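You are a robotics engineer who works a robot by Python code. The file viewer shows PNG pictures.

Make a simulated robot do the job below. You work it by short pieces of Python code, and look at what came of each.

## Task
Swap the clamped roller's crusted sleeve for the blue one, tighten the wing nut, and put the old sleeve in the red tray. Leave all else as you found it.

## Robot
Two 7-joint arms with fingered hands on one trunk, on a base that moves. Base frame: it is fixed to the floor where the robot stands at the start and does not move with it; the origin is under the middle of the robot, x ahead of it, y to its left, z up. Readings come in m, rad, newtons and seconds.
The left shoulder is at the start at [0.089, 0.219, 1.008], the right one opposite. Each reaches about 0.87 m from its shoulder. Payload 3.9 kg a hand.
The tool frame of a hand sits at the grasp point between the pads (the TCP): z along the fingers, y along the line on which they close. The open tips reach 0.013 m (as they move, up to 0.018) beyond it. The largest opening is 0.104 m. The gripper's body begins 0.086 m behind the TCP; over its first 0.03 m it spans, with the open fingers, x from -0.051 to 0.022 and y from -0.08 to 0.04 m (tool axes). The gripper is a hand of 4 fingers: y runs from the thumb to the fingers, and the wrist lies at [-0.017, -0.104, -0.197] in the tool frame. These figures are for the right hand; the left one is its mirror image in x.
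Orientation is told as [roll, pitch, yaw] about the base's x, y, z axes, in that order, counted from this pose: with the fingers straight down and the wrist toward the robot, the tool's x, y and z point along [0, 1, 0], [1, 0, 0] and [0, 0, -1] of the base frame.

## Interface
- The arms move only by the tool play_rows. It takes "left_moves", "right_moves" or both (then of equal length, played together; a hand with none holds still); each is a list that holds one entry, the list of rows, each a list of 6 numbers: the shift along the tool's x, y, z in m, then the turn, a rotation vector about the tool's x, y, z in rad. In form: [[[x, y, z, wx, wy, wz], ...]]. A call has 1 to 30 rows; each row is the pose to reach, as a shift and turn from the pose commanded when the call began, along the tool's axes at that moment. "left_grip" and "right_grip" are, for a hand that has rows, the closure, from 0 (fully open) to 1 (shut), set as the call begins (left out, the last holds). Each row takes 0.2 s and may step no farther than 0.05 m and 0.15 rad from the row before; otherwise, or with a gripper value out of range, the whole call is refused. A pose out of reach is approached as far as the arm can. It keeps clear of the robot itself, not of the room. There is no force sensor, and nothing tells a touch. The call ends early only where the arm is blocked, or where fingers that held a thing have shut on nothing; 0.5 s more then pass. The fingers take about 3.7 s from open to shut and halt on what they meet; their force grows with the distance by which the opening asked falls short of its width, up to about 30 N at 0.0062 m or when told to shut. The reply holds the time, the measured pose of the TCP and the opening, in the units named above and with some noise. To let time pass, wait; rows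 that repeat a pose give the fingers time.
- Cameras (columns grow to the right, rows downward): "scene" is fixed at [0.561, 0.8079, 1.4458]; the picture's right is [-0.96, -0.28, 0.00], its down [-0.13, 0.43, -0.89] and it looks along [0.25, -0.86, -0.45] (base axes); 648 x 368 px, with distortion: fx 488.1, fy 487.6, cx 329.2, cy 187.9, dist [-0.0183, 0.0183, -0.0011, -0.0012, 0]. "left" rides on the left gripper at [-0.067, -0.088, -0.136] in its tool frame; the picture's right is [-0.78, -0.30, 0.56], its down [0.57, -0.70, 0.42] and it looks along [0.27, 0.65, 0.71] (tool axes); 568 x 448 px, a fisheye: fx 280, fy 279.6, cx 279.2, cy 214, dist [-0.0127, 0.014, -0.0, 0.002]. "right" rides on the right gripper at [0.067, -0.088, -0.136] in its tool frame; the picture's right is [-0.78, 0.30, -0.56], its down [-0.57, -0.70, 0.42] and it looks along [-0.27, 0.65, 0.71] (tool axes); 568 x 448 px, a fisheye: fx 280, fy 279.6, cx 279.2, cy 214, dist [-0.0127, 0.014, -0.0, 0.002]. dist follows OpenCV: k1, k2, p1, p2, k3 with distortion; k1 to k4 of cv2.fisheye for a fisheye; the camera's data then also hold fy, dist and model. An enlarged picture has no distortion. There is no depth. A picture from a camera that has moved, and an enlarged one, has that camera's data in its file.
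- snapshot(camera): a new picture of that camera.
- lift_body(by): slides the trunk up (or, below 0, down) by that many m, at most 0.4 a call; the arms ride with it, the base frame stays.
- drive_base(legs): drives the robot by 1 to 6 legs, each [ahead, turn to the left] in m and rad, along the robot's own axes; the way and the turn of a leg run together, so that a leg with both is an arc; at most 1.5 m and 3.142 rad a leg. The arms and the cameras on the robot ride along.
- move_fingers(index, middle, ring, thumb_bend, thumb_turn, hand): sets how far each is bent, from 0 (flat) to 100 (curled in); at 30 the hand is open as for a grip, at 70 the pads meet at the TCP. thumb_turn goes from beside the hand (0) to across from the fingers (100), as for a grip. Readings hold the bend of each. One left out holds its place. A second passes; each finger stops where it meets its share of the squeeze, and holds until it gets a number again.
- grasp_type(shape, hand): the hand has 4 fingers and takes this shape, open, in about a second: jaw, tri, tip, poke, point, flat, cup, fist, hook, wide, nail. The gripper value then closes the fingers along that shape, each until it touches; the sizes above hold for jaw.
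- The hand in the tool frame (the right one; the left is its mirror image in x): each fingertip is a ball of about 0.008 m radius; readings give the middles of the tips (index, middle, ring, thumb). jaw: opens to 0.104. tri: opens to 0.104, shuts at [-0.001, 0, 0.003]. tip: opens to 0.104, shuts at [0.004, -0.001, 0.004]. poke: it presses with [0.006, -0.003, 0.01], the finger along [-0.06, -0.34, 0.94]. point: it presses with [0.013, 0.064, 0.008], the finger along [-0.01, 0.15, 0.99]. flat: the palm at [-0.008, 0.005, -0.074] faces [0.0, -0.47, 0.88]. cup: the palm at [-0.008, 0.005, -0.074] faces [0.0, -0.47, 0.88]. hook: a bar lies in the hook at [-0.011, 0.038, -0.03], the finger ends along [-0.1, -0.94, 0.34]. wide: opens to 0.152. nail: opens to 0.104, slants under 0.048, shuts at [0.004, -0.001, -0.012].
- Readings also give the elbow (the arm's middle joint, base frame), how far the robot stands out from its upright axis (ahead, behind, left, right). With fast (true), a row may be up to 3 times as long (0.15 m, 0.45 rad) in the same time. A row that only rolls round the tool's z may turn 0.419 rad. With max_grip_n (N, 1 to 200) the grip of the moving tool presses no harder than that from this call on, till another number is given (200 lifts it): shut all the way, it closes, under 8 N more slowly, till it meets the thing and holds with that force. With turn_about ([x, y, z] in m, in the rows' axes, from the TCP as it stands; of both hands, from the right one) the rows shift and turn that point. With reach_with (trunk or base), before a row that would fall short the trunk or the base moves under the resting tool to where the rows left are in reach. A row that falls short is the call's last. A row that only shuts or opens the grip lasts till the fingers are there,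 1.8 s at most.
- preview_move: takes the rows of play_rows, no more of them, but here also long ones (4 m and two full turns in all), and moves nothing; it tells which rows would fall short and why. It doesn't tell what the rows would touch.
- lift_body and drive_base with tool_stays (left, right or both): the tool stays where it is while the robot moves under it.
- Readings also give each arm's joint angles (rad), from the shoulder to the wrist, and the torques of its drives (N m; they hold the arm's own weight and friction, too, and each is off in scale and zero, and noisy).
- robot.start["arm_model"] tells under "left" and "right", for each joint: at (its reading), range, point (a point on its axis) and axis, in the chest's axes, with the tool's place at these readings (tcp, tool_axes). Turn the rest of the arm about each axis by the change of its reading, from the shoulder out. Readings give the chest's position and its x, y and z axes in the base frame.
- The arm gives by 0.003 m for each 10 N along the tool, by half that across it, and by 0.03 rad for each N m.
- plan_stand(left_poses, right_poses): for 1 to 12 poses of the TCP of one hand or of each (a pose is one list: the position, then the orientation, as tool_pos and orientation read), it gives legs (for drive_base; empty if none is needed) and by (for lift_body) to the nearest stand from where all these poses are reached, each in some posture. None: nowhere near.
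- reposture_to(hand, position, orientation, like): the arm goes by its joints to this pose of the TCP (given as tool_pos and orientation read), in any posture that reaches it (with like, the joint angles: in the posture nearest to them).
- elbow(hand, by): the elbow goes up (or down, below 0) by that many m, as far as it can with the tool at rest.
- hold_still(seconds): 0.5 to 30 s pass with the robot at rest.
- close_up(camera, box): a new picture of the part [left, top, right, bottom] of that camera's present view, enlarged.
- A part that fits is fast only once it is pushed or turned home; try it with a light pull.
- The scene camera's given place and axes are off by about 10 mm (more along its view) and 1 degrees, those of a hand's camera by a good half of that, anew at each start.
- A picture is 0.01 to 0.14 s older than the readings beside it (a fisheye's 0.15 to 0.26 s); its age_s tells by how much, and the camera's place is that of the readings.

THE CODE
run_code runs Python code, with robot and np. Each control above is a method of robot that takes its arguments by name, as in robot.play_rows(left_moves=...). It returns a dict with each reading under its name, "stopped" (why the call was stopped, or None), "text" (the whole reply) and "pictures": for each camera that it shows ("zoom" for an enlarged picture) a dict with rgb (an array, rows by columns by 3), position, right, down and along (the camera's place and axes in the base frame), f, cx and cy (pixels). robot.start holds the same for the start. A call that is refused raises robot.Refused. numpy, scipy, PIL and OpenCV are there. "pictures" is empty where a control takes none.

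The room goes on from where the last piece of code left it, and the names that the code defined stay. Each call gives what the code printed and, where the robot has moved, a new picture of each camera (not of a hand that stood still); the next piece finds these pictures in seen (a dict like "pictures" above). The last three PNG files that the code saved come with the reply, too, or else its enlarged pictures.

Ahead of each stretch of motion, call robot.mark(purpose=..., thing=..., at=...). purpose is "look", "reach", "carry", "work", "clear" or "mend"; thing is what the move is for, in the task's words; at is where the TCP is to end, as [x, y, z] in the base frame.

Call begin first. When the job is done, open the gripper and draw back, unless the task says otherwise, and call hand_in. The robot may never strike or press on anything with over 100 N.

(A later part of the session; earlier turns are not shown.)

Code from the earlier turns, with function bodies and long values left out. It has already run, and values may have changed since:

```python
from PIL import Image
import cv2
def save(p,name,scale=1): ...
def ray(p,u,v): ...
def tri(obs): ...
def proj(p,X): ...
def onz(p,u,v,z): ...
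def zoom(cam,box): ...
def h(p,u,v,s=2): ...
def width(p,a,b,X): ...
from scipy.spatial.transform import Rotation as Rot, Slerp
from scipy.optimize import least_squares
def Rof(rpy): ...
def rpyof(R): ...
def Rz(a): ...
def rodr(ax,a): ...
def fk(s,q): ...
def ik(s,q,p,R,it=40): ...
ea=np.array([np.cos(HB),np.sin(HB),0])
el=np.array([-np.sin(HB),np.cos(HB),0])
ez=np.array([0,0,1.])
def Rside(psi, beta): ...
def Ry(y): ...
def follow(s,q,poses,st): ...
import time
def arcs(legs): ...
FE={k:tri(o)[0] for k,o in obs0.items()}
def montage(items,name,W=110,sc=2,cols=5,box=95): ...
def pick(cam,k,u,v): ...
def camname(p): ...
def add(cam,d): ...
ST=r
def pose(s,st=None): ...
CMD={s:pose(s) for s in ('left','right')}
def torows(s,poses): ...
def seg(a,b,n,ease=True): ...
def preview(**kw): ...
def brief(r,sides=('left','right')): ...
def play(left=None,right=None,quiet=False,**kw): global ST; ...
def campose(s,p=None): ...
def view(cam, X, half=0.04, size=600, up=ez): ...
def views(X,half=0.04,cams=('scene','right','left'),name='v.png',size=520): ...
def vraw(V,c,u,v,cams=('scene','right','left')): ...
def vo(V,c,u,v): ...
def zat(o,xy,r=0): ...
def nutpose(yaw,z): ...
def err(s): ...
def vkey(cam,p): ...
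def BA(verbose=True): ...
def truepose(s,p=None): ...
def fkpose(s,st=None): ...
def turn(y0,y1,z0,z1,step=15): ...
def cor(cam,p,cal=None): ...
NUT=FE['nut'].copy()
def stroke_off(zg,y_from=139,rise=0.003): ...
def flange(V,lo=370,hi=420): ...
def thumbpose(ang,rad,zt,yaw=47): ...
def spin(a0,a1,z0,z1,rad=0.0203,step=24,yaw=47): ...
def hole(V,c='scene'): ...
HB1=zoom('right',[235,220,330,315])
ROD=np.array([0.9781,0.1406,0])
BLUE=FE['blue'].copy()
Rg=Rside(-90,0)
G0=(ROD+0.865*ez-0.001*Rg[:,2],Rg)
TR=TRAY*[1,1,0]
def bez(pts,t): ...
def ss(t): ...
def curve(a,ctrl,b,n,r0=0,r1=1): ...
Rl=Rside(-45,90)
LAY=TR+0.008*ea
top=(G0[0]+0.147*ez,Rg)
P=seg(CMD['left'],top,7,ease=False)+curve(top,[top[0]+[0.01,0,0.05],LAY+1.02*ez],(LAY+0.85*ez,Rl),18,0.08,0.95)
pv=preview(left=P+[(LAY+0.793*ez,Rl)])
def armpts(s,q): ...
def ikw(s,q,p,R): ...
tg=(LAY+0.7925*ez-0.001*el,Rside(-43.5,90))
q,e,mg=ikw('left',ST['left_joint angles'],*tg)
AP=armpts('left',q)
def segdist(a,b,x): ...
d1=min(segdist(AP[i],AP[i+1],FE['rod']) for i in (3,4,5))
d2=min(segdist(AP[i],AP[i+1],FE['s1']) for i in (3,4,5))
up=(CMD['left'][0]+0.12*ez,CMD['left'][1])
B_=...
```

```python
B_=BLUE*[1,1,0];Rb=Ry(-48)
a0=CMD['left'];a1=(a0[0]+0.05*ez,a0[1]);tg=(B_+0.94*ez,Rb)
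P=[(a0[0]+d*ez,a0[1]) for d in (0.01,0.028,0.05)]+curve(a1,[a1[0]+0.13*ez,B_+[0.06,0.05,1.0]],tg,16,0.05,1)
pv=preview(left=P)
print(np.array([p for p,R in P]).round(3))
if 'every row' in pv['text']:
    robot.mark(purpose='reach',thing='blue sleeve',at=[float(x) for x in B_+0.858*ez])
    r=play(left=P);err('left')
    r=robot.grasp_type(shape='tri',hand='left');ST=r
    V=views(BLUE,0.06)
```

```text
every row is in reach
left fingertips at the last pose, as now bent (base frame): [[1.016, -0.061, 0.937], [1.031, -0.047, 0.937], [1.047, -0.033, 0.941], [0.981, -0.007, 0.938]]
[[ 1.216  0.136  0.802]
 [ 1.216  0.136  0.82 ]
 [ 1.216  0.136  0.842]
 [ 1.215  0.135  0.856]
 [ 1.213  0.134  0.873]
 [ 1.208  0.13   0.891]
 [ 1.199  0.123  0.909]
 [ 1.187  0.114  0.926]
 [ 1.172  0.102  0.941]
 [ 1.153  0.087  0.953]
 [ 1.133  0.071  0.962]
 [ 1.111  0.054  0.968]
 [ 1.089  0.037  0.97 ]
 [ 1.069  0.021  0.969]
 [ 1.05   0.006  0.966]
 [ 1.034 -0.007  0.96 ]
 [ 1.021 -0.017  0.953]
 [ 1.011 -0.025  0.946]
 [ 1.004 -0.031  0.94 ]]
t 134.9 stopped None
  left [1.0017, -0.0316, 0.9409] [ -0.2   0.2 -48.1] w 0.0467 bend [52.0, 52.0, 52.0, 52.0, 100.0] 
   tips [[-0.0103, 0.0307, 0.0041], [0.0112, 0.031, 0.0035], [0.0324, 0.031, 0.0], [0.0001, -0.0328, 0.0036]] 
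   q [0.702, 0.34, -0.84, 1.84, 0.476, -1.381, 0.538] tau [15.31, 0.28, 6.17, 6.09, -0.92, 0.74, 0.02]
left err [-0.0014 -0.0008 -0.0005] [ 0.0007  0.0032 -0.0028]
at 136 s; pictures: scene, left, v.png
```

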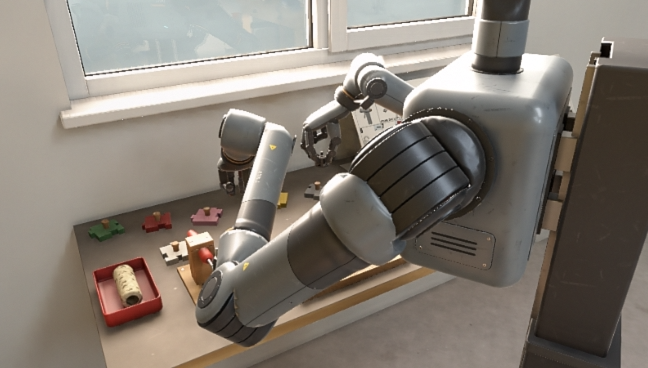

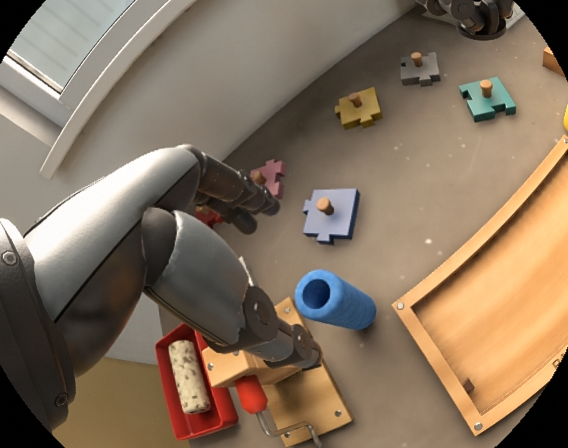

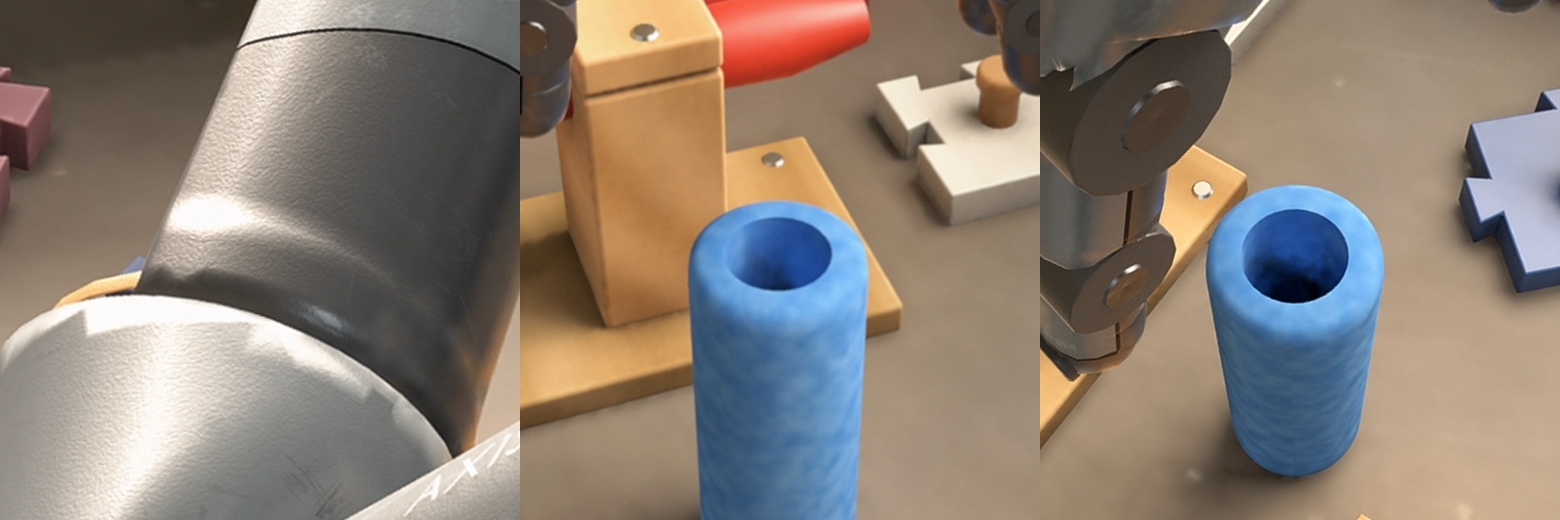

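```python
print(tri([vo(V,'right',779,254),vo(V,'left',1295,255)]),BLUE)
print(ST['left_elbow'],armpts('left',ST['left_joint angles'])[3:])
for y in (-48,-65,-80):
    q=np.array(ST['left_joint angles'])
    for p,R in seg(CMD['left'],(B_+0.858*ez,Ry(y)),5): q,e,mg=ikw('left',q,p,R)
    AP=armpts('left',q);print(y,AP[3:],min(segdist(AP[i],AP[i+1],FE['rod']) for i in (2,3,4,5)))
err('left');print(pose('left')[0]-CMD['left'][0])
```

```text
(array([ 1.0056, -0.0301,  0.8793]), [0.0001, 0.0001]) [ 1.0043 -0.031   0.879 ]
[0.8167, 0.3564, 1.0155] [[0.8159 0.358  1.0172]
 [0.8548 0.2536 1.0366]
 [0.9461 0.0563 1.1378]
 [0.968  0.0317 1.0938]]
-48 [[0.8042 0.3736 1.0071]
 [0.8459 0.2687 1.001 ]
 [0.9469 0.0579 1.0546]
 [0.969  0.0334 1.0106]] 0.12424389669564125
-65 [[0.8174 0.3823 1.0213]
 [0.8638 0.2795 1.0154]
 [0.9754 0.0708 1.0546]
 [0.9893 0.0409 1.0106]] 0.11722005352280811
-80 [[0.831  0.3814 1.0365]
 [0.8824 0.2809 1.0306]
 [1.0028 0.0748 1.0546]
 [1.0084 0.0423 1.0106]] 0.11634706745100047
left err [-0.0004 -0.0013 -0.0006] [-0.0009  0.0018 -0.0008]
[-0.0014  0.0006 -0.0004]
at 136 s; pictures: none, as the robot has not moved
```

```python
B_=np.array([1.0052,-0.0303,0]);LE=np.array([-0.0015,-0.0005,0])
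Rb=Ry(-55)
GB=(B_+0.856*ez-Rb@[0.0007,0,0]-LE,Rb)
r=play(left=seg(CMD['left'],GB,8),left_grip=0.4);err('left')
V=views(B_+0.85*ez,0.075,cams=('right','left'),name='v1.png')
r=play(left=[CMD['left']],left_grip=1.0,max_grip_n=10);err('left')
V=views(B_+0.83*ez,0.075,cams=('right','left'))
```

```text
t 137.8 stopped None
  left [1.0047, -0.0306, 0.8582] [ -0.2   0.  -54.9] w 0.064 bend [46.0, 46.0, 95.0, 45.0, 100.0] 
   tips [[-0.01, 0.0394, 0.0037], [0.0112, 0.0386, 0.0045], [0.0296, -0.0064, -0.0542], [0.0005, -0.0401, 0.0024]] 
   q [0.63, 0.368, -0.923, 1.719, 0.492, -1.143, 0.407] tau [13.95, 0.15, 6.63, 6.19, -1.05, 0.72, 0.03]
left err [-0.002  -0.0007  0.0007] [-0.0032  0.0011  0.0018]
t 139.9 stopped None
  left [1.0045, -0.0294, 0.8574] [ -0.2  -0.1 -54.8] w 0.0316 bend [58.0, 58.0, 98.0, 56.0, 100.0] 
   tips [[-0.0093, 0.0232, 0.0045], [0.0111, 0.0225, 0.0046], [0.0298, -0.0068, -0.0586], [0.0001, -0.029, 0.0033]] 
   q [0.628, 0.37, -0.923, 1.723, 0.49, -1.141, 0.407] tau [13.74, 0.36, 6.55, 5.98, -0.83, 0.38, 0.0]
left err [-0.0025 -0.0002  0.0005] [-0.0025  0.0014  0.0018]
at 140 s; pictures: scene, left, v1.png, v.png
```

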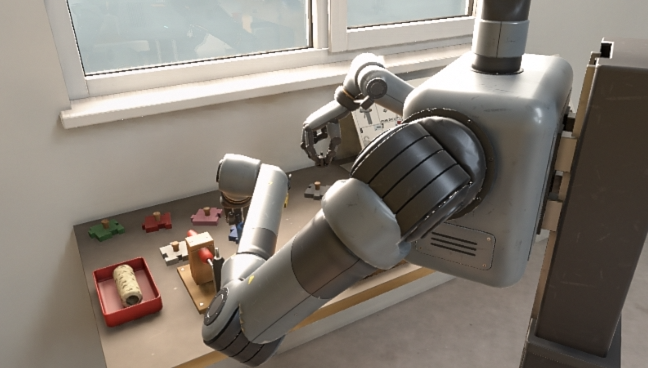

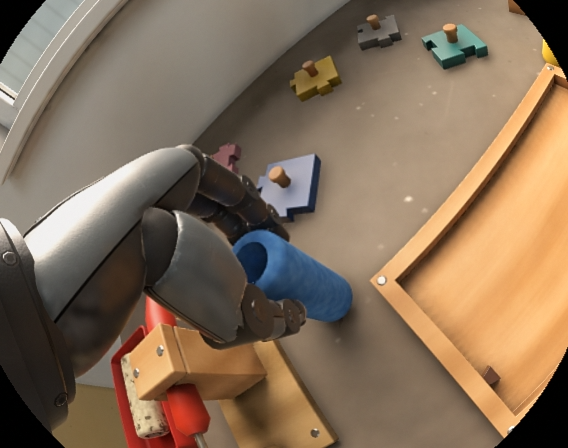

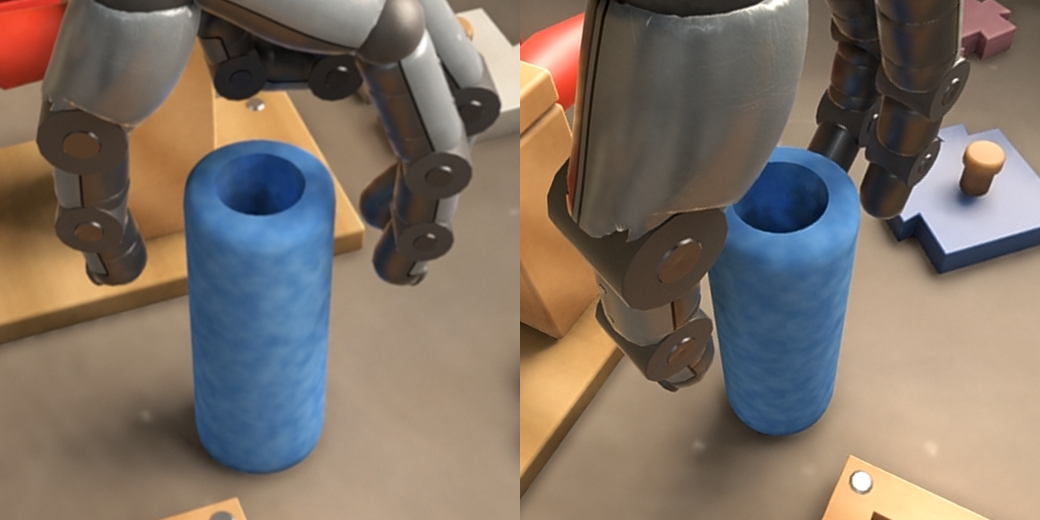

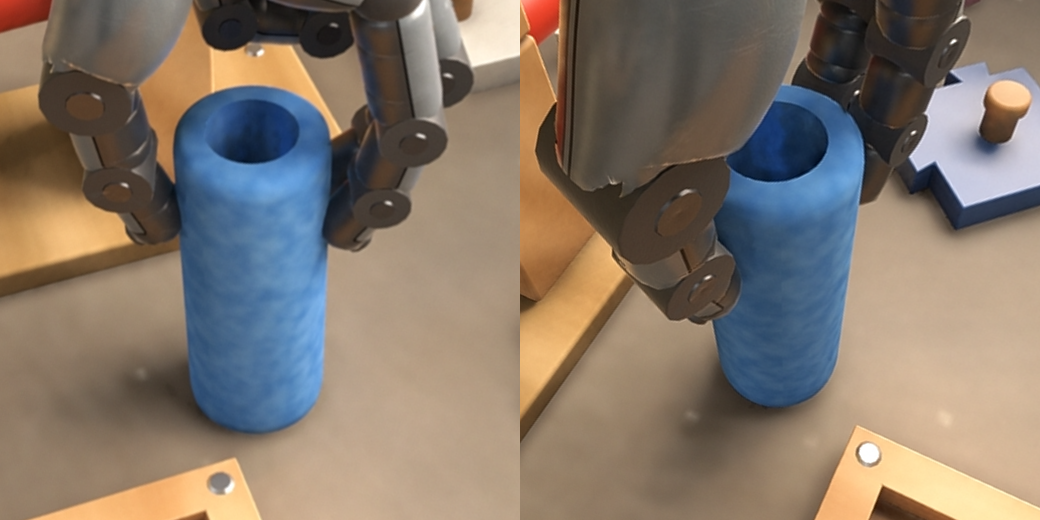

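```python
Ri=Ry(-75);SO=np.array([0.0007,-0.0015,0])
tg=(ROD+1.028*ez-Ri@SO-LE,Ri)
a0=CMD['left']
P=curve(a0,[a0[0]+0.13*ez,a0[0]*[1,1,0]+[0,0.01,1.07],tg[0]+[0,-0.02,0.035]],tg,16,0.2,0.95)
print(np.array([p for p,R in P]).round(3))
pv=preview(left=P+[(tg[0]-0.14*ez,Ri)])
if 'every row' in pv['text']:
    robot.mark(purpose='carry',thing='blue sleeve',at=[float(x) for x in tg[0]-0.138*ez])
    r=play(left=P);err('left')
    V=views(ROD+0.96*ez,0.075)
```

```text
[[ 1.006 -0.03   0.875]
 [ 1.006 -0.03   0.898]
 [ 1.006 -0.028  0.923]
 [ 1.005 -0.024  0.949]
 [ 1.004 -0.018  0.974]
 [ 1.003 -0.009  0.997]
 [ 1.001  0.005  1.016]
 [ 0.998  0.022  1.031]
 [ 0.994  0.041  1.042]
 [ 0.991  0.062  1.047]
 [ 0.987  0.083  1.049]
 [ 0.984  0.101  1.048]
 [ 0.982  0.117  1.044]
 [ 0.98   0.128  1.038]
 [ 0.98   0.136  1.033]
 [ 0.979  0.139  1.028]]
every row is in reach
left fingertips at the last pose, as now bent (base frame): [[0.975, 0.115, 0.883], [0.994, 0.12, 0.884], [1.005, 0.154, 0.947], [0.97, 0.168, 0.885]]
t 143.4 stopped None
  left [0.9763, 0.1393, 1.0274] [  0.   -0.3 -74.7] w 0.0314 bend [58.0, 58.0, 100.0, 56.0, 100.0] 
   tips [[-0.0093, 0.0232, 0.0045], [0.0111, 0.0225, 0.0046], [0.0307, -0.0053, -0.0644], [0.0001, -0.029, 0.0033]] 
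   q [0.506, 0.731, -0.339, 2.255, 1.168, -1.543, -0.049] tau [13.29, 4.83, 6.85, 3.64, -0.65, 0.74, -0.02]
left err [-0.0021  0.0005  0.0002] [-0.0036 -0.0025  0.0038]
at 143 s; pictures: scene, left, v.png
```

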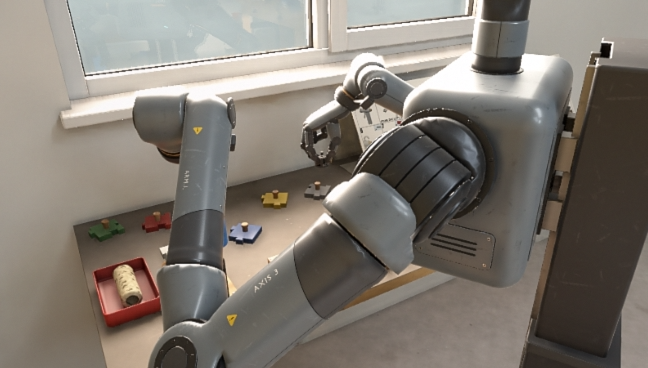

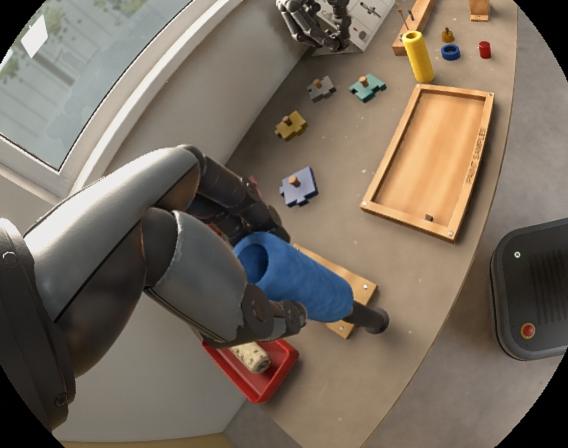

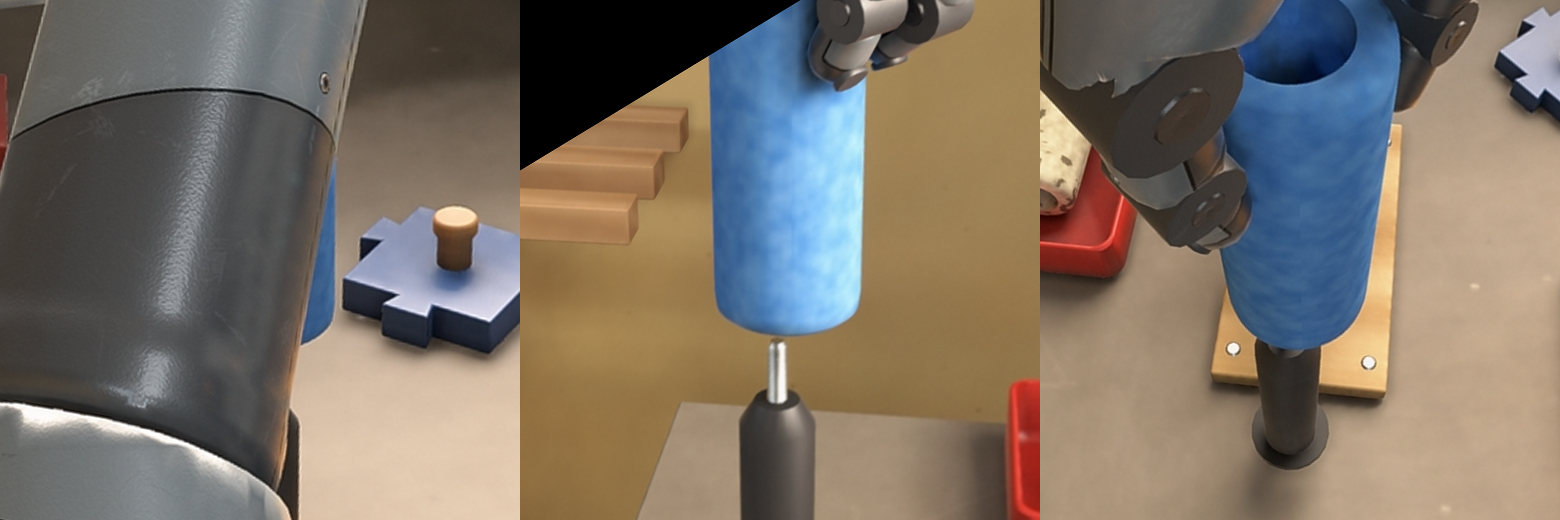

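```python
time.sleep(0.5)
V=views(ROD+0.96*ez,0.075);err('left');print(robot.snapshot(camera='left')['taken'],V['left']['right'],V['right']['right'],V['scene']['right'])
```

```text
left err [-0.0021  0.0005  0.0002] [-0.0036 -0.0025  0.0038]
 [-0.5931 -0.8051  0.    ] [ 0.8179 -0.5754  0.    ] [-0.8422 -0.5392  0.    ]
at 143 s; pictures: v.png
```

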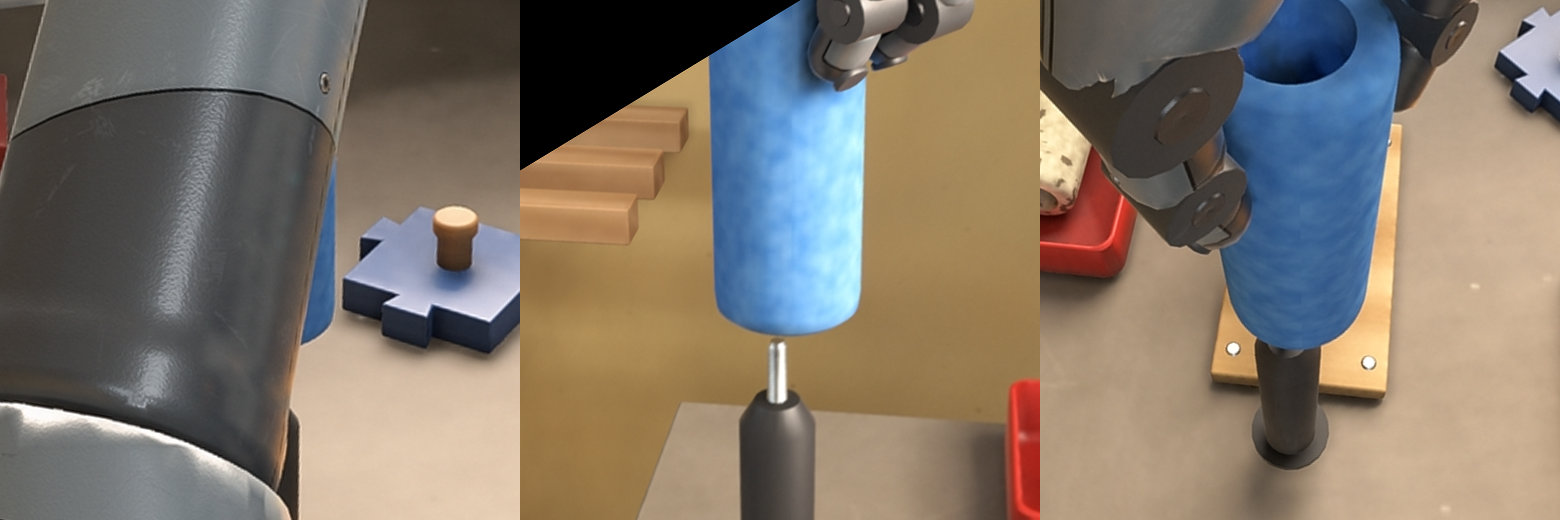

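```python
ST=robot.hold_still(seconds=0.5);print(pose('left')[0]-CMD['left'][0])
V=views(ROD+0.96*ez,0.075);err('left')
```

```text
[-0.0028 -0.0006 -0.0007]
left err [-0.001   0.0002  0.0004] [-0.0033 -0.0021 -0.0057]
at 144 s; pictures: scene, v.png
```

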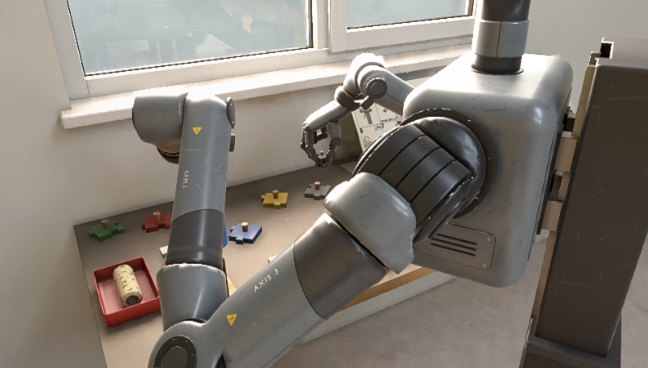

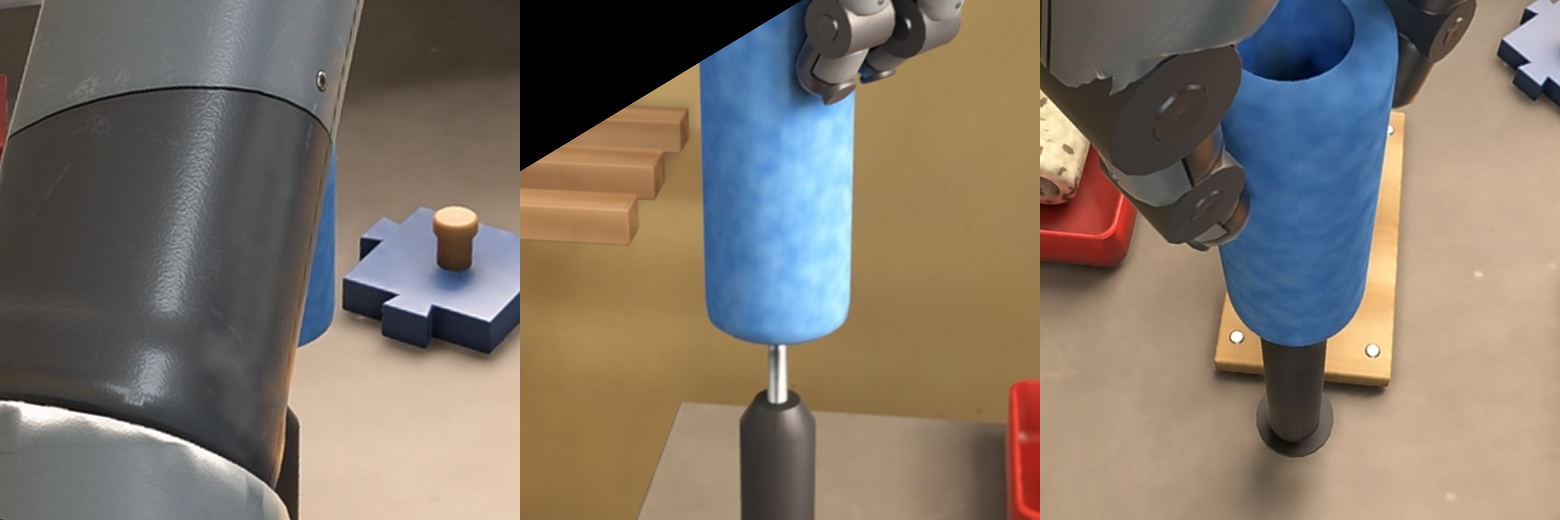

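```python
a0=CMD['left'];xy=a0[0]*[1,1,0]+[0.0003,0.0003,0]
zs=[1.022,1.012,1.0,0.99,0.982,0.974,0.963,0.95]
r=play(left=[(xy+z*ez,Ri) for z in zs]);err('left')
V=views(ROD+0.90*ez,0.085,cams=('right','left'),name='v1.png')
ok=abs(r['left_tool_pos'][2]-0.95)<0.0035 and not r['stopped']
if ok:
    zs=[0.938,0.924,0.911,0.901,0.894,0.890,0.888]
    r=play(left=[(xy+z*ez,Ri) for z in zs]);err('left')
    V=views(ROD+0.865*ez,0.085,cams=('right','left'))
```

```text
t 146.0 stopped None
  left [0.9778, 0.1404, 0.9503] [ -0.1  -0.1 -75. ] w 0.032 bend [58.0, 59.0, 100.0, 57.0, 100.0] 
   tips [[-0.0093, 0.0232, 0.0045], [0.0111, 0.0225, 0.0046], [0.0299, -0.0038, -0.0645], [-0.001, -0.0297, 0.0032]] 
   q [0.372, 0.724, -0.44, 2.206, 1.044, -1.391, -0.154] tau [12.68, 3.85, 6.32, 5.21, -0.58, 0.8, -0.05]
left err [-0.001   0.0004  0.0005] [-0.0046 -0.0008 -0.0009]
t 147.9 stopped None
  left [0.9774, 0.1376, 0.8908] [  0.   -0.2 -75.1] w 0.0333 bend [58.0, 59.0, 100.0, 57.0, 100.0] 
   tips [[-0.0094, 0.0229, 0.0036], [0.0106, 0.022, 0.0026], [0.0299, -0.0038, -0.0645], [0.001, -0.0284, 0.0031]] 
   q [0.295, 0.705, -0.52, 2.135, 0.958, -1.269, -0.227] tau [9.9, 4.0, 5.42, 4.09, -0.48, 0.29, 0.03]
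left err [-0.0014 -0.0009  0.0023] [-0.0019 -0.003  -0.0031]
at 148 s; pictures: scene, left, v1.png, v.png
```

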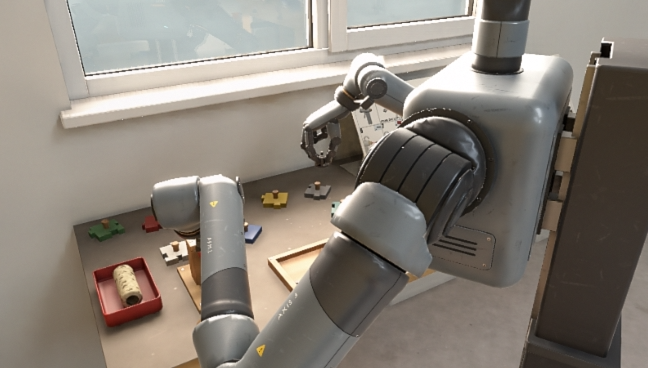

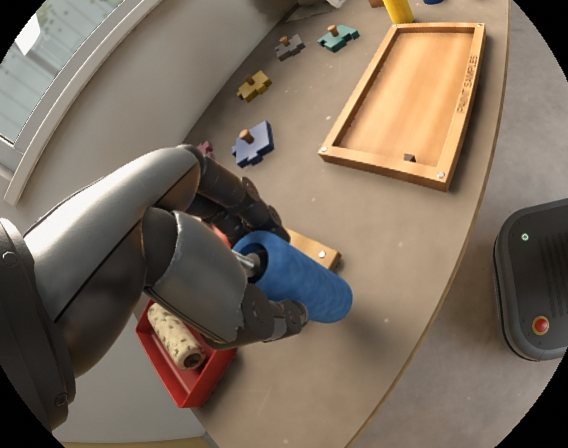

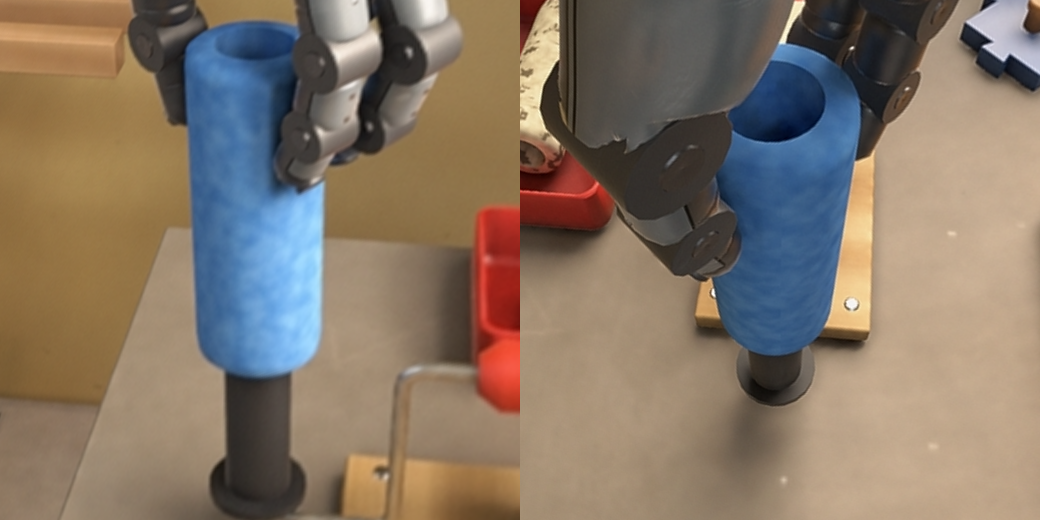

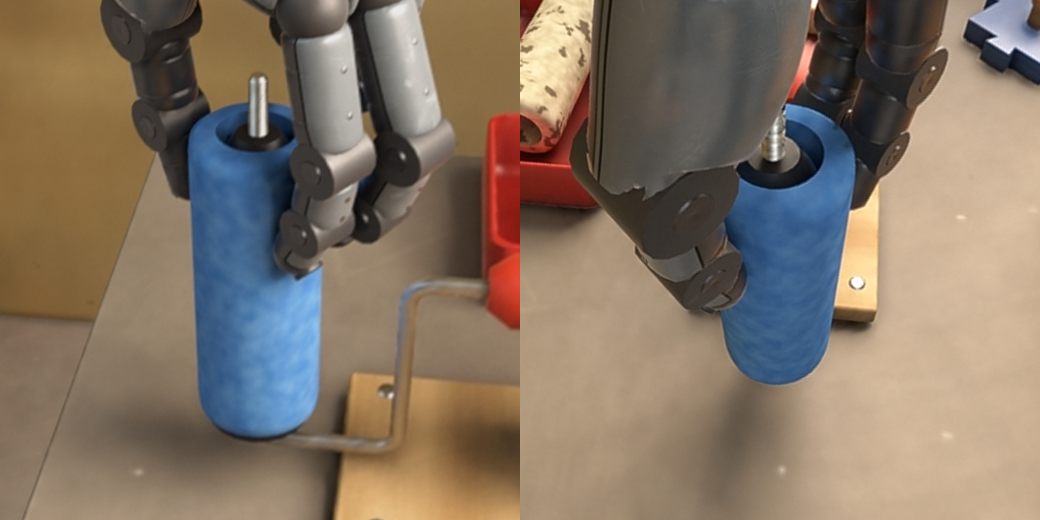

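```python
LP=(np.array([1.10,0.31,0.94]),Ry(-88))
robot.mark(purpose='clear',thing='blue sleeve',at=[float(x) for x in LP[0]])
r=play(left=[CMD['left']],left_grip=0.48)
a0=CMD['left'];a1=(a0[0]+0.045*ez,a0[1])
P=[(a0[0]+d*ez,a0[1]) for d in (0.008,0.024,0.045)]+curve(a1,[a1[0]+0.07*ez,a1[0]+[0.05,0.07,0.045]],LP,10,0.1,1)
pv=preview(left=P)
if 'every row' in pv['text']:
    r=play(left=P,left_grip=0.3)
    V=views(NUT-0.01*ez,0.04)
    HB2=zoom('right',[235,220,330,315]);Image.fromarray(np.hstack([HB1['rgb'],HB2['rgb']])).save('hb.png')
    tg=nutpose(139,0.962)
    Pr=curve(CMD['right'],[tg[0]+[0,-0.1,0.06],tg[0]+0.04*ez],tg,19)
    preview(right=Pr+[nutpose(139,0.937),nutpose(50,0.937),nutpose(-43,0.937),nutpose(-60,0.937)])
```

```text
t 149.4 stopped None
  left [0.9765, 0.1393, 0.8878] [ -0.1  -0.1 -75.1] w 0.0542 bend [49.0, 50.0, 96.0, 49.0, 100.0] 
   tips [[-0.0105, 0.0348, 0.0047], [0.0107, 0.0352, 0.004], [0.0301, -0.0075, -0.0546], [0.0, -0.0354, 0.0025]] 
   q [0.293, 0.705, -0.522, 2.133, 0.956, -1.267, -0.229] tau [11.23, 3.35, 6.73, 6.01, -0.58, 0.69, 0.02]
every row is in reach
left fingertips at the last pose, as now bent (base frame): [[1.09, 0.275, 0.936], [1.111, 0.275, 0.936], [1.128, 0.318, 0.995], [1.097, 0.346, 0.937]]
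t 152.6 stopped None
  left [1.0969, 0.3094, 0.941] [ -0.1  -0.1 -88.2] w 0.0738 bend [42.0, 42.0, 95.0, 42.0, 99.0] 
   tips [[-0.011, 0.0435, 0.0039], [0.011, 0.0438, 0.0044], [0.0302, -0.0076, -0.0546], [-0.0003, -0.0453, 0.0034]] 
   q [0.482, 0.864, -0.18, 1.646, 1.497, -1.545, -0.904] tau [15.32, 8.6, 7.54, 4.48, -0.07, 0.35, -0.04]
every row is in reach
right fingertips at the last pose, as now bent (base frame): [[0.99, 0.137, 0.932], [0.975, 0.126, 0.933], [0.951, 0.129, 1.001], [0.972, 0.153, 0.933]]
at 153 s; pictures: scene, left, v.png, hb.png
```

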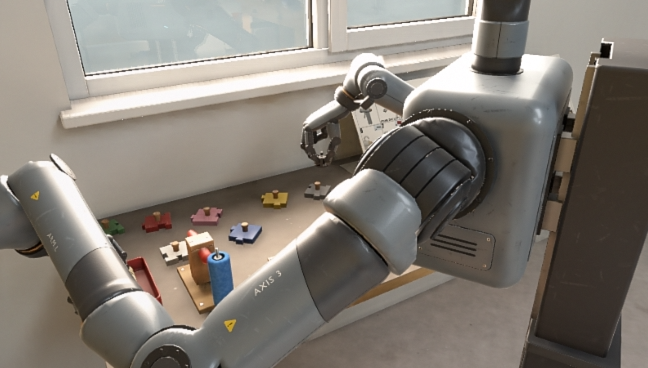

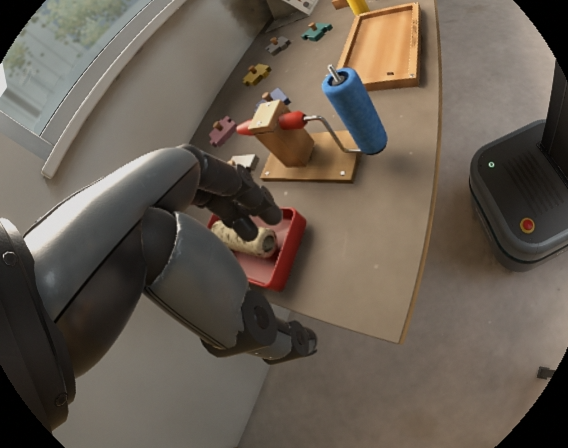

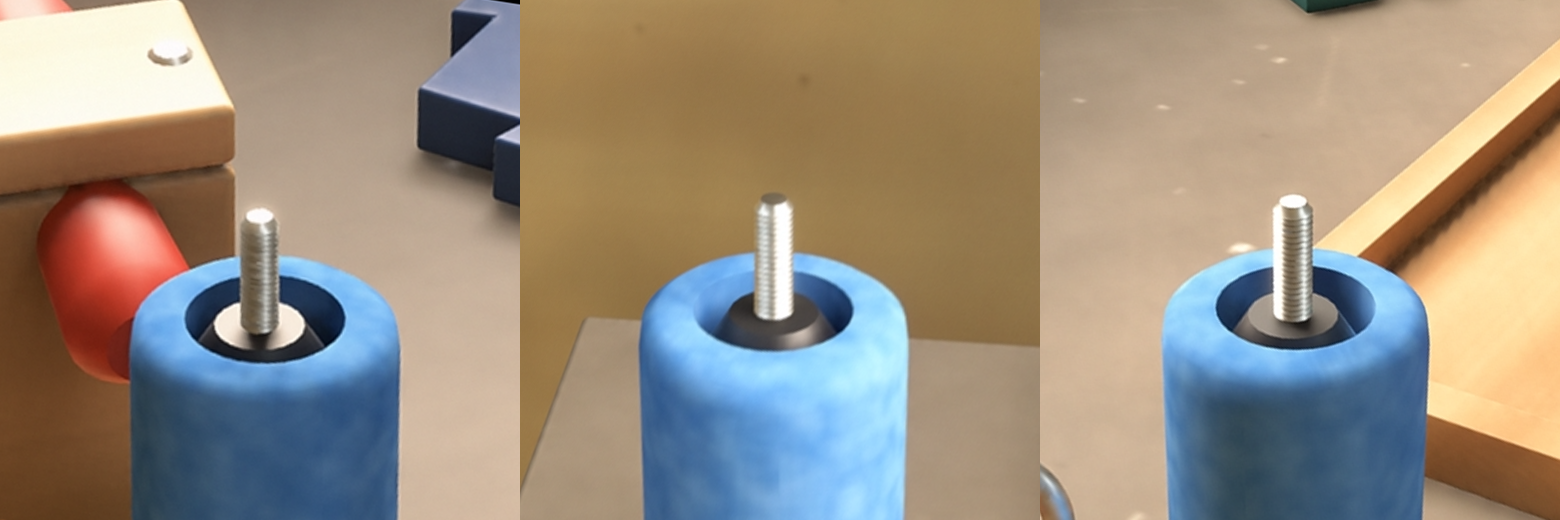

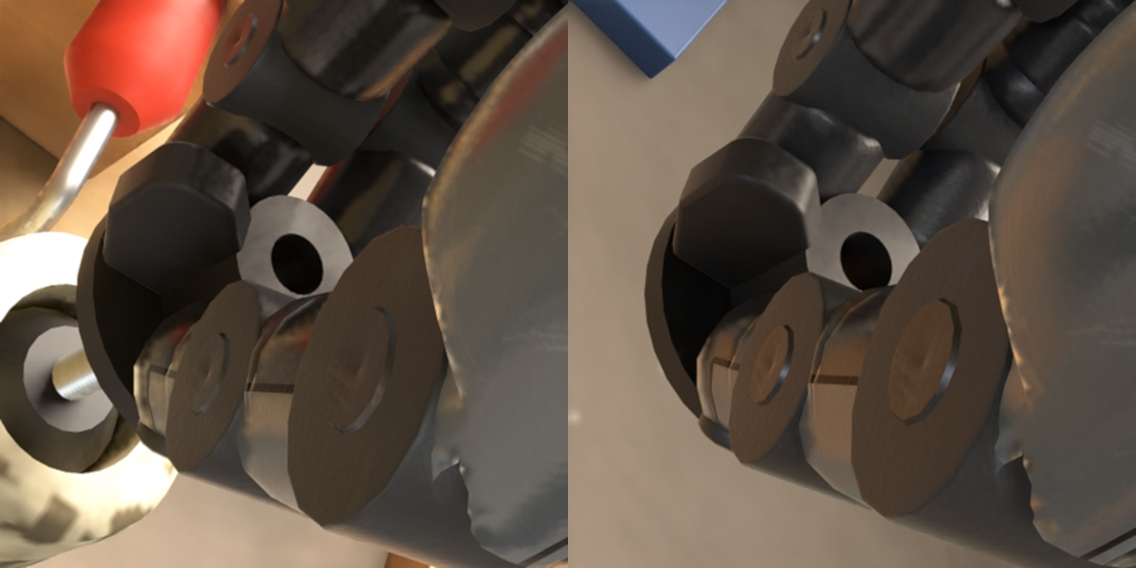

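```python
tg=nutpose(139,0.958)
Pr=curve(CMD['right'],[tg[0]+[0,-0.1,0.06],tg[0]+0.045*ez],tg,19)
robot.mark(purpose='carry',thing='wing nut',at=[float(x) for x in nutpose(139,0.937)[0]])
r=play(right=Pr);err('right')
ST=robot.hold_still(seconds=0.5);print(pose('right')[0]-CMD['right'][0]);err('right')
V=views(NUT+0.003*ez,0.03)
```

```text
t 156.7 stopped None
  right [0.977, 0.14, 0.9567] [  0.1  -0.3 138.8] w 0.0077 bend [69.0, 69.0, 100.0, 66.0, 100.0] 
   tips [[0.0083, 0.0089, 0.0041], [-0.0115, 0.0109, 0.0029], [-0.03, -0.0042, -0.0651], [0.0003, -0.0138, 0.0031]] 
   q [1.129, 0.222, -0.813, 1.306, 1.669, -1.794, -1.398] tau [23.74, 1.99, 7.26, 2.49, 0.3, 0.26, 0.01]
right err [ 0.0012 -0.0013 -0.0002] [0.0039 0.0048 0.0002]
[ 0.0003 -0.0004 -0.0014]
right err [ 0.001  -0.0012 -0.0002] [ 0.0041  0.0047 -0.0018]
at 157 s; pictures: scene, right, v.png
```

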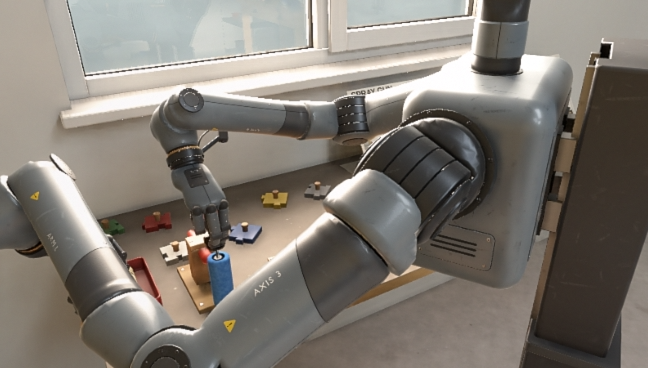

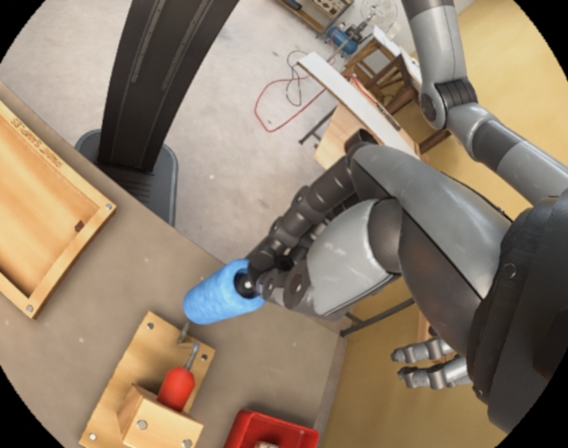

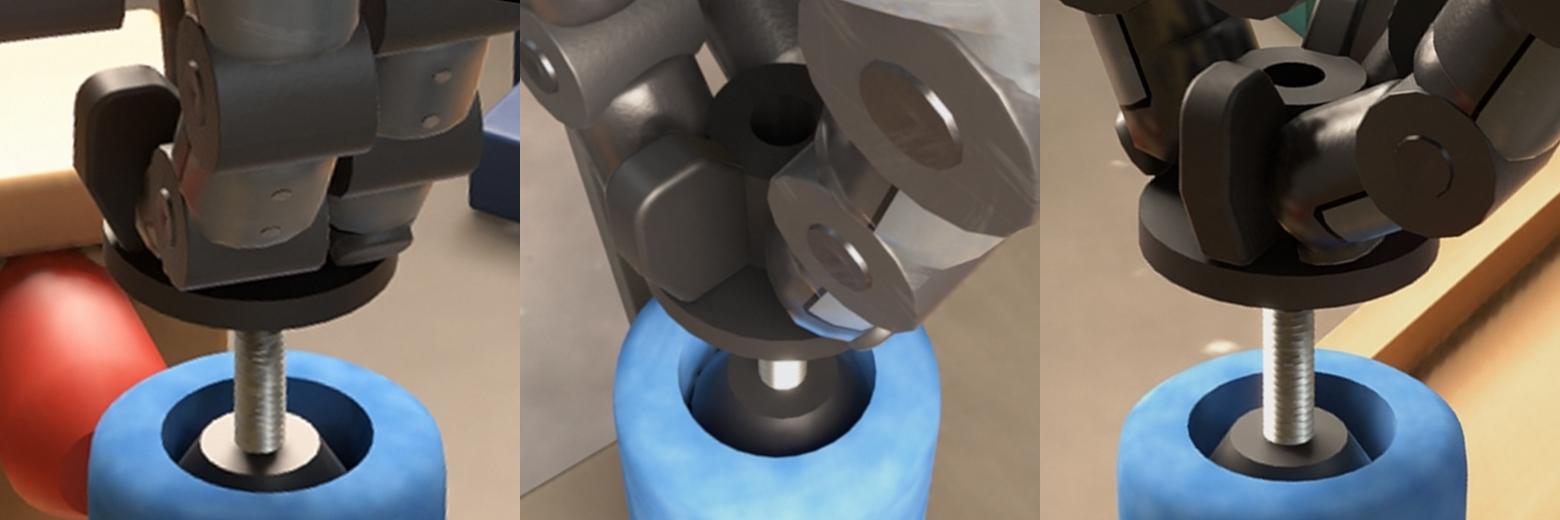

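```python
def off(c,u): return u+list(V).index(c)*520
# re-centre each view on the rod, then fit the nut to picked rim points
sh={'scene':0.0,'right':3.0,'left':-11.5}
base={'scene':445,'right':377,'left':437}
Vc={}
for c in V:
    p=dict(V[c]);p['cx']+=sh[c];Vc[c]=p
zb=zat((Vc['scene'],260,445),NUT)[2];print('core top',zb)
for c in V: Vc[c]['cy']+=base[c]-proj(Vc[c],NUT*[1,1,0]+zb*ez)[1];print(c,Vc[c]['cy'])
def circ(c0,n,r):
    u=np.cross(n,[0,1,0]);u/=np.linalg.norm(u);v=np.cross(n,u);t=np.linspace(0,2*np.pi,720)
    return c0+r*(np.outer(np.cos(t),u)+np.outer(np.sin(t),v))
def pj(p,X):
    d=X-p['position'];return np.stack([d@p['right'],d@p['down']],-1)/(d@p['along'])[...,None]*p['f']+[p['cx'],p['cy']]
pts={'scene':[(105,266),(130,299),(180,322),(300,326),(350,310),(385,284),(396,262)],
     'left':[(1140,250),(1160,276),(1210,299),(1340,304),(1400,286),(1432,261)],
     'right':[(660,306),(700,342),(745,357),(825,356)]}
holes={'right':(784,119),'left':(1296,74)}
def res(x):
    n=np.array([x[3],x[4],1]);n/=np.linalg.norm(n);C_=circ(x[:3],n,x[5]);o=[]
    for c in pts:
        Q=pj(Vc[c],C_)+[off(c,0),0]
        o+=[cv2.pointPolygonTest(Q.astype(np.float32),(float(u),float(v)),True) for u,v in pts[c]]
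    for c in holes: o+=list(pj(Vc[c],x[:3]+0.020*n)+[off(c,0),0]-holes[c])
    return np.array(o)
s=least_squares(res,[.9785,.142,.937,0,0,.017],x_scale=[1e-3]*3+[.05,.05,1e-3],diff_step=None,jac=lambda x:np.array([(res(x+d)-res(x-d))/(2*d.sum()) for d in np.diag([1e-4]*3+[.005,.005,1e-4])]).T)
print(s.x[:3]-NUT*[1,1,0],np.degrees(s.x[3:5]),s.x[5],s.fun.round(1))
n=np.array([*s.x[3:5],1]);n/=np.linalg.norm(n);ims=[]
for c in V:
    im=V[c]['rgb'].copy()
    for hh,rr in ((0,s.x[5]),(.004,s.x[5]),(.02,.0033),(.02,.0078)):
        for u,v in pj(Vc[c],circ(s.x[:3]+hh*n,n,rr))[::12]: cv2.circle(im,(int(round(u)),int(round(v))),1,(0,255,0),-1)
    ims.append(im)
Image.fromarray(np.hstack(ims)).save('fit.png')
```

```text
core top 0.9099396591745099
scene 259.5000204900802
right 259.54087286011134
left 249.1007627520118
[0.0005 0.0015 0.9385] [-2.1539  0.8405] 0.01733532459778906 [ 0.6 -3.6 -3.1 -0.7 -0.6 -0.4  1.1  0.9 -1.8 -0.9  3.8  3.6  1.2 -0.2
 -1.9 -0.   1.6 -0.2 -0.4 -2.3  1.2]
at 157 s; pictures: fit.png
```

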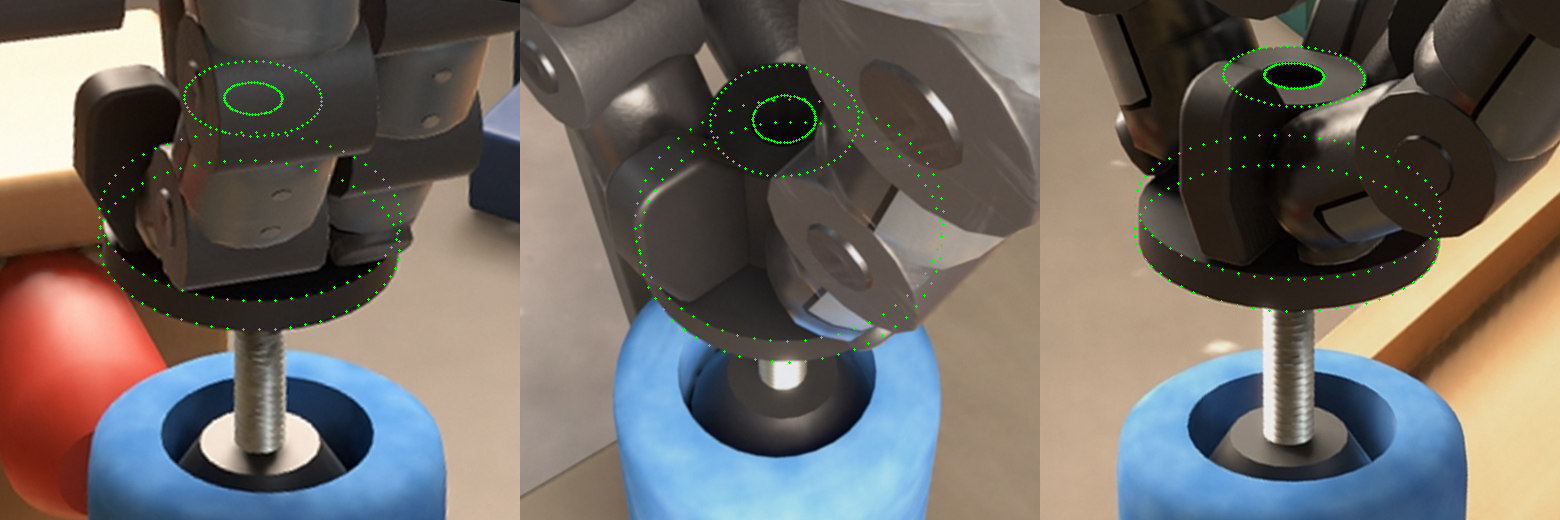

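```python
a0=CMD['right'];cb=s.x[:3].copy()
dR=Rot.from_rotvec(0.8*np.cross(n,ez)).as_matrix()
def ins(dz): return (cb+dR@(a0[0]-cb)+np.array([-0.0004,-0.0015,dz]),dR@a0[1])
r=play(right=[ins(d) for d in (-0.002,-0.004,-0.006,-0.008,-0.0105,-0.013,-0.016,-0.019,-0.021,-0.0225)]);err('right')
V=views(NUT,0.035);print(hole(V,'left'))
```

```text
t 159.7 stopped None
  right [0.9756, 0.1388, 0.9353] [  0.3  -1.6 138.8] w 0.0078 bend [69.0, 69.0, 100.0, 66.0, 100.0] 
   tips [[0.0083, 0.0089, 0.0041], [-0.0115, 0.0109, 0.0029], [-0.03, -0.0042, -0.0651], [0.0003, -0.0138, 0.0031]] 
   q [1.14, 0.236, -0.881, 1.258, 1.716, -1.738, -1.449] tau [22.31, 1.98, 6.28, 2.03, 0.29, 0.22, -0.09]
right err [ 0.0005  0.0005 -0.0007] [ 0.0034 -0.0051 -0.002 ]
[]
at 160 s; pictures: scene, right, v.png
```

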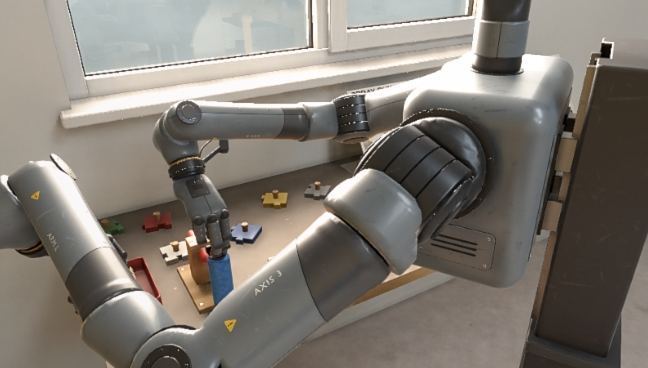

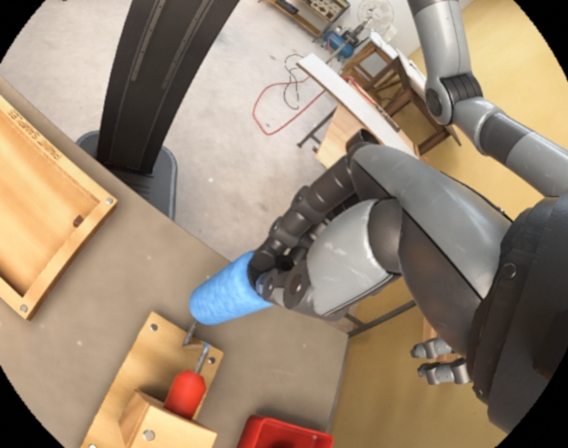

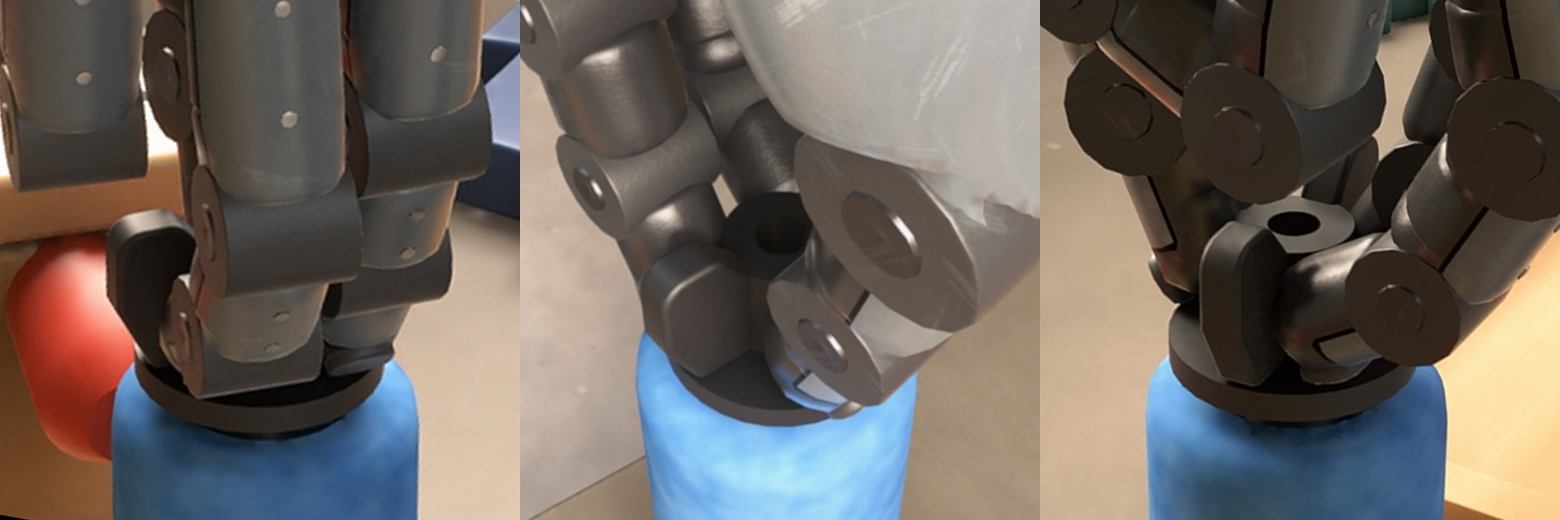

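```python
print(flange(V,392,420))
a0=CMD['right'];z0=a0[0][2];ref=nutpose(139,z0)
dp=a0[0]-ref[0];drv=Rot.from_matrix(a0[1]@ref[1].T).as_rotvec();print(dp,drv)
P=turn(139,-43,z0,z0-0.0015,8.3);nP=len(P)
P=[(p+dp*max(0,1-(i+1)/10),Rot.from_rotvec(drv*max(0,1-(i+1)/10)).as_matrix()@R) for i,(p,R) in enumerate(P)]
robot.mark(purpose='work',thing='wing nut',at=[float(x) for x in P[-1][0]])
r=play(right=P);err('right')
V=views(NUT,0.035);print(flange(V,392,420))
```

```text
401.0055821371611
[ 0.0002 -0.0017  0.    ] [0.0117 0.0301 0.    ]
t 164.6 stopped None
  right [0.9798, 0.1422, 0.9348] [  0.4  -0.2 -43.1] w 0.0076 bend [70.0, 69.0, 100.0, 66.0, 100.0] 
   tips [[0.0069, 0.0074, 0.0035], [-0.0108, 0.0105, 0.0029], [-0.03, -0.0042, -0.0651], [0.0003, -0.0138, 0.0031]] 
   q [1.051, 0.218, -1.265, 1.754, 0.485, -2.007, 2.04] tau [15.71, 2.33, 6.76, 1.25, -0.17, -0.68, -0.15]
right err [-0.0004  0.0011  0.0025] [ 0.004  -0.0057 -0.0031]
397.95856353591165
at 165 s; pictures: scene, right, v.png
```

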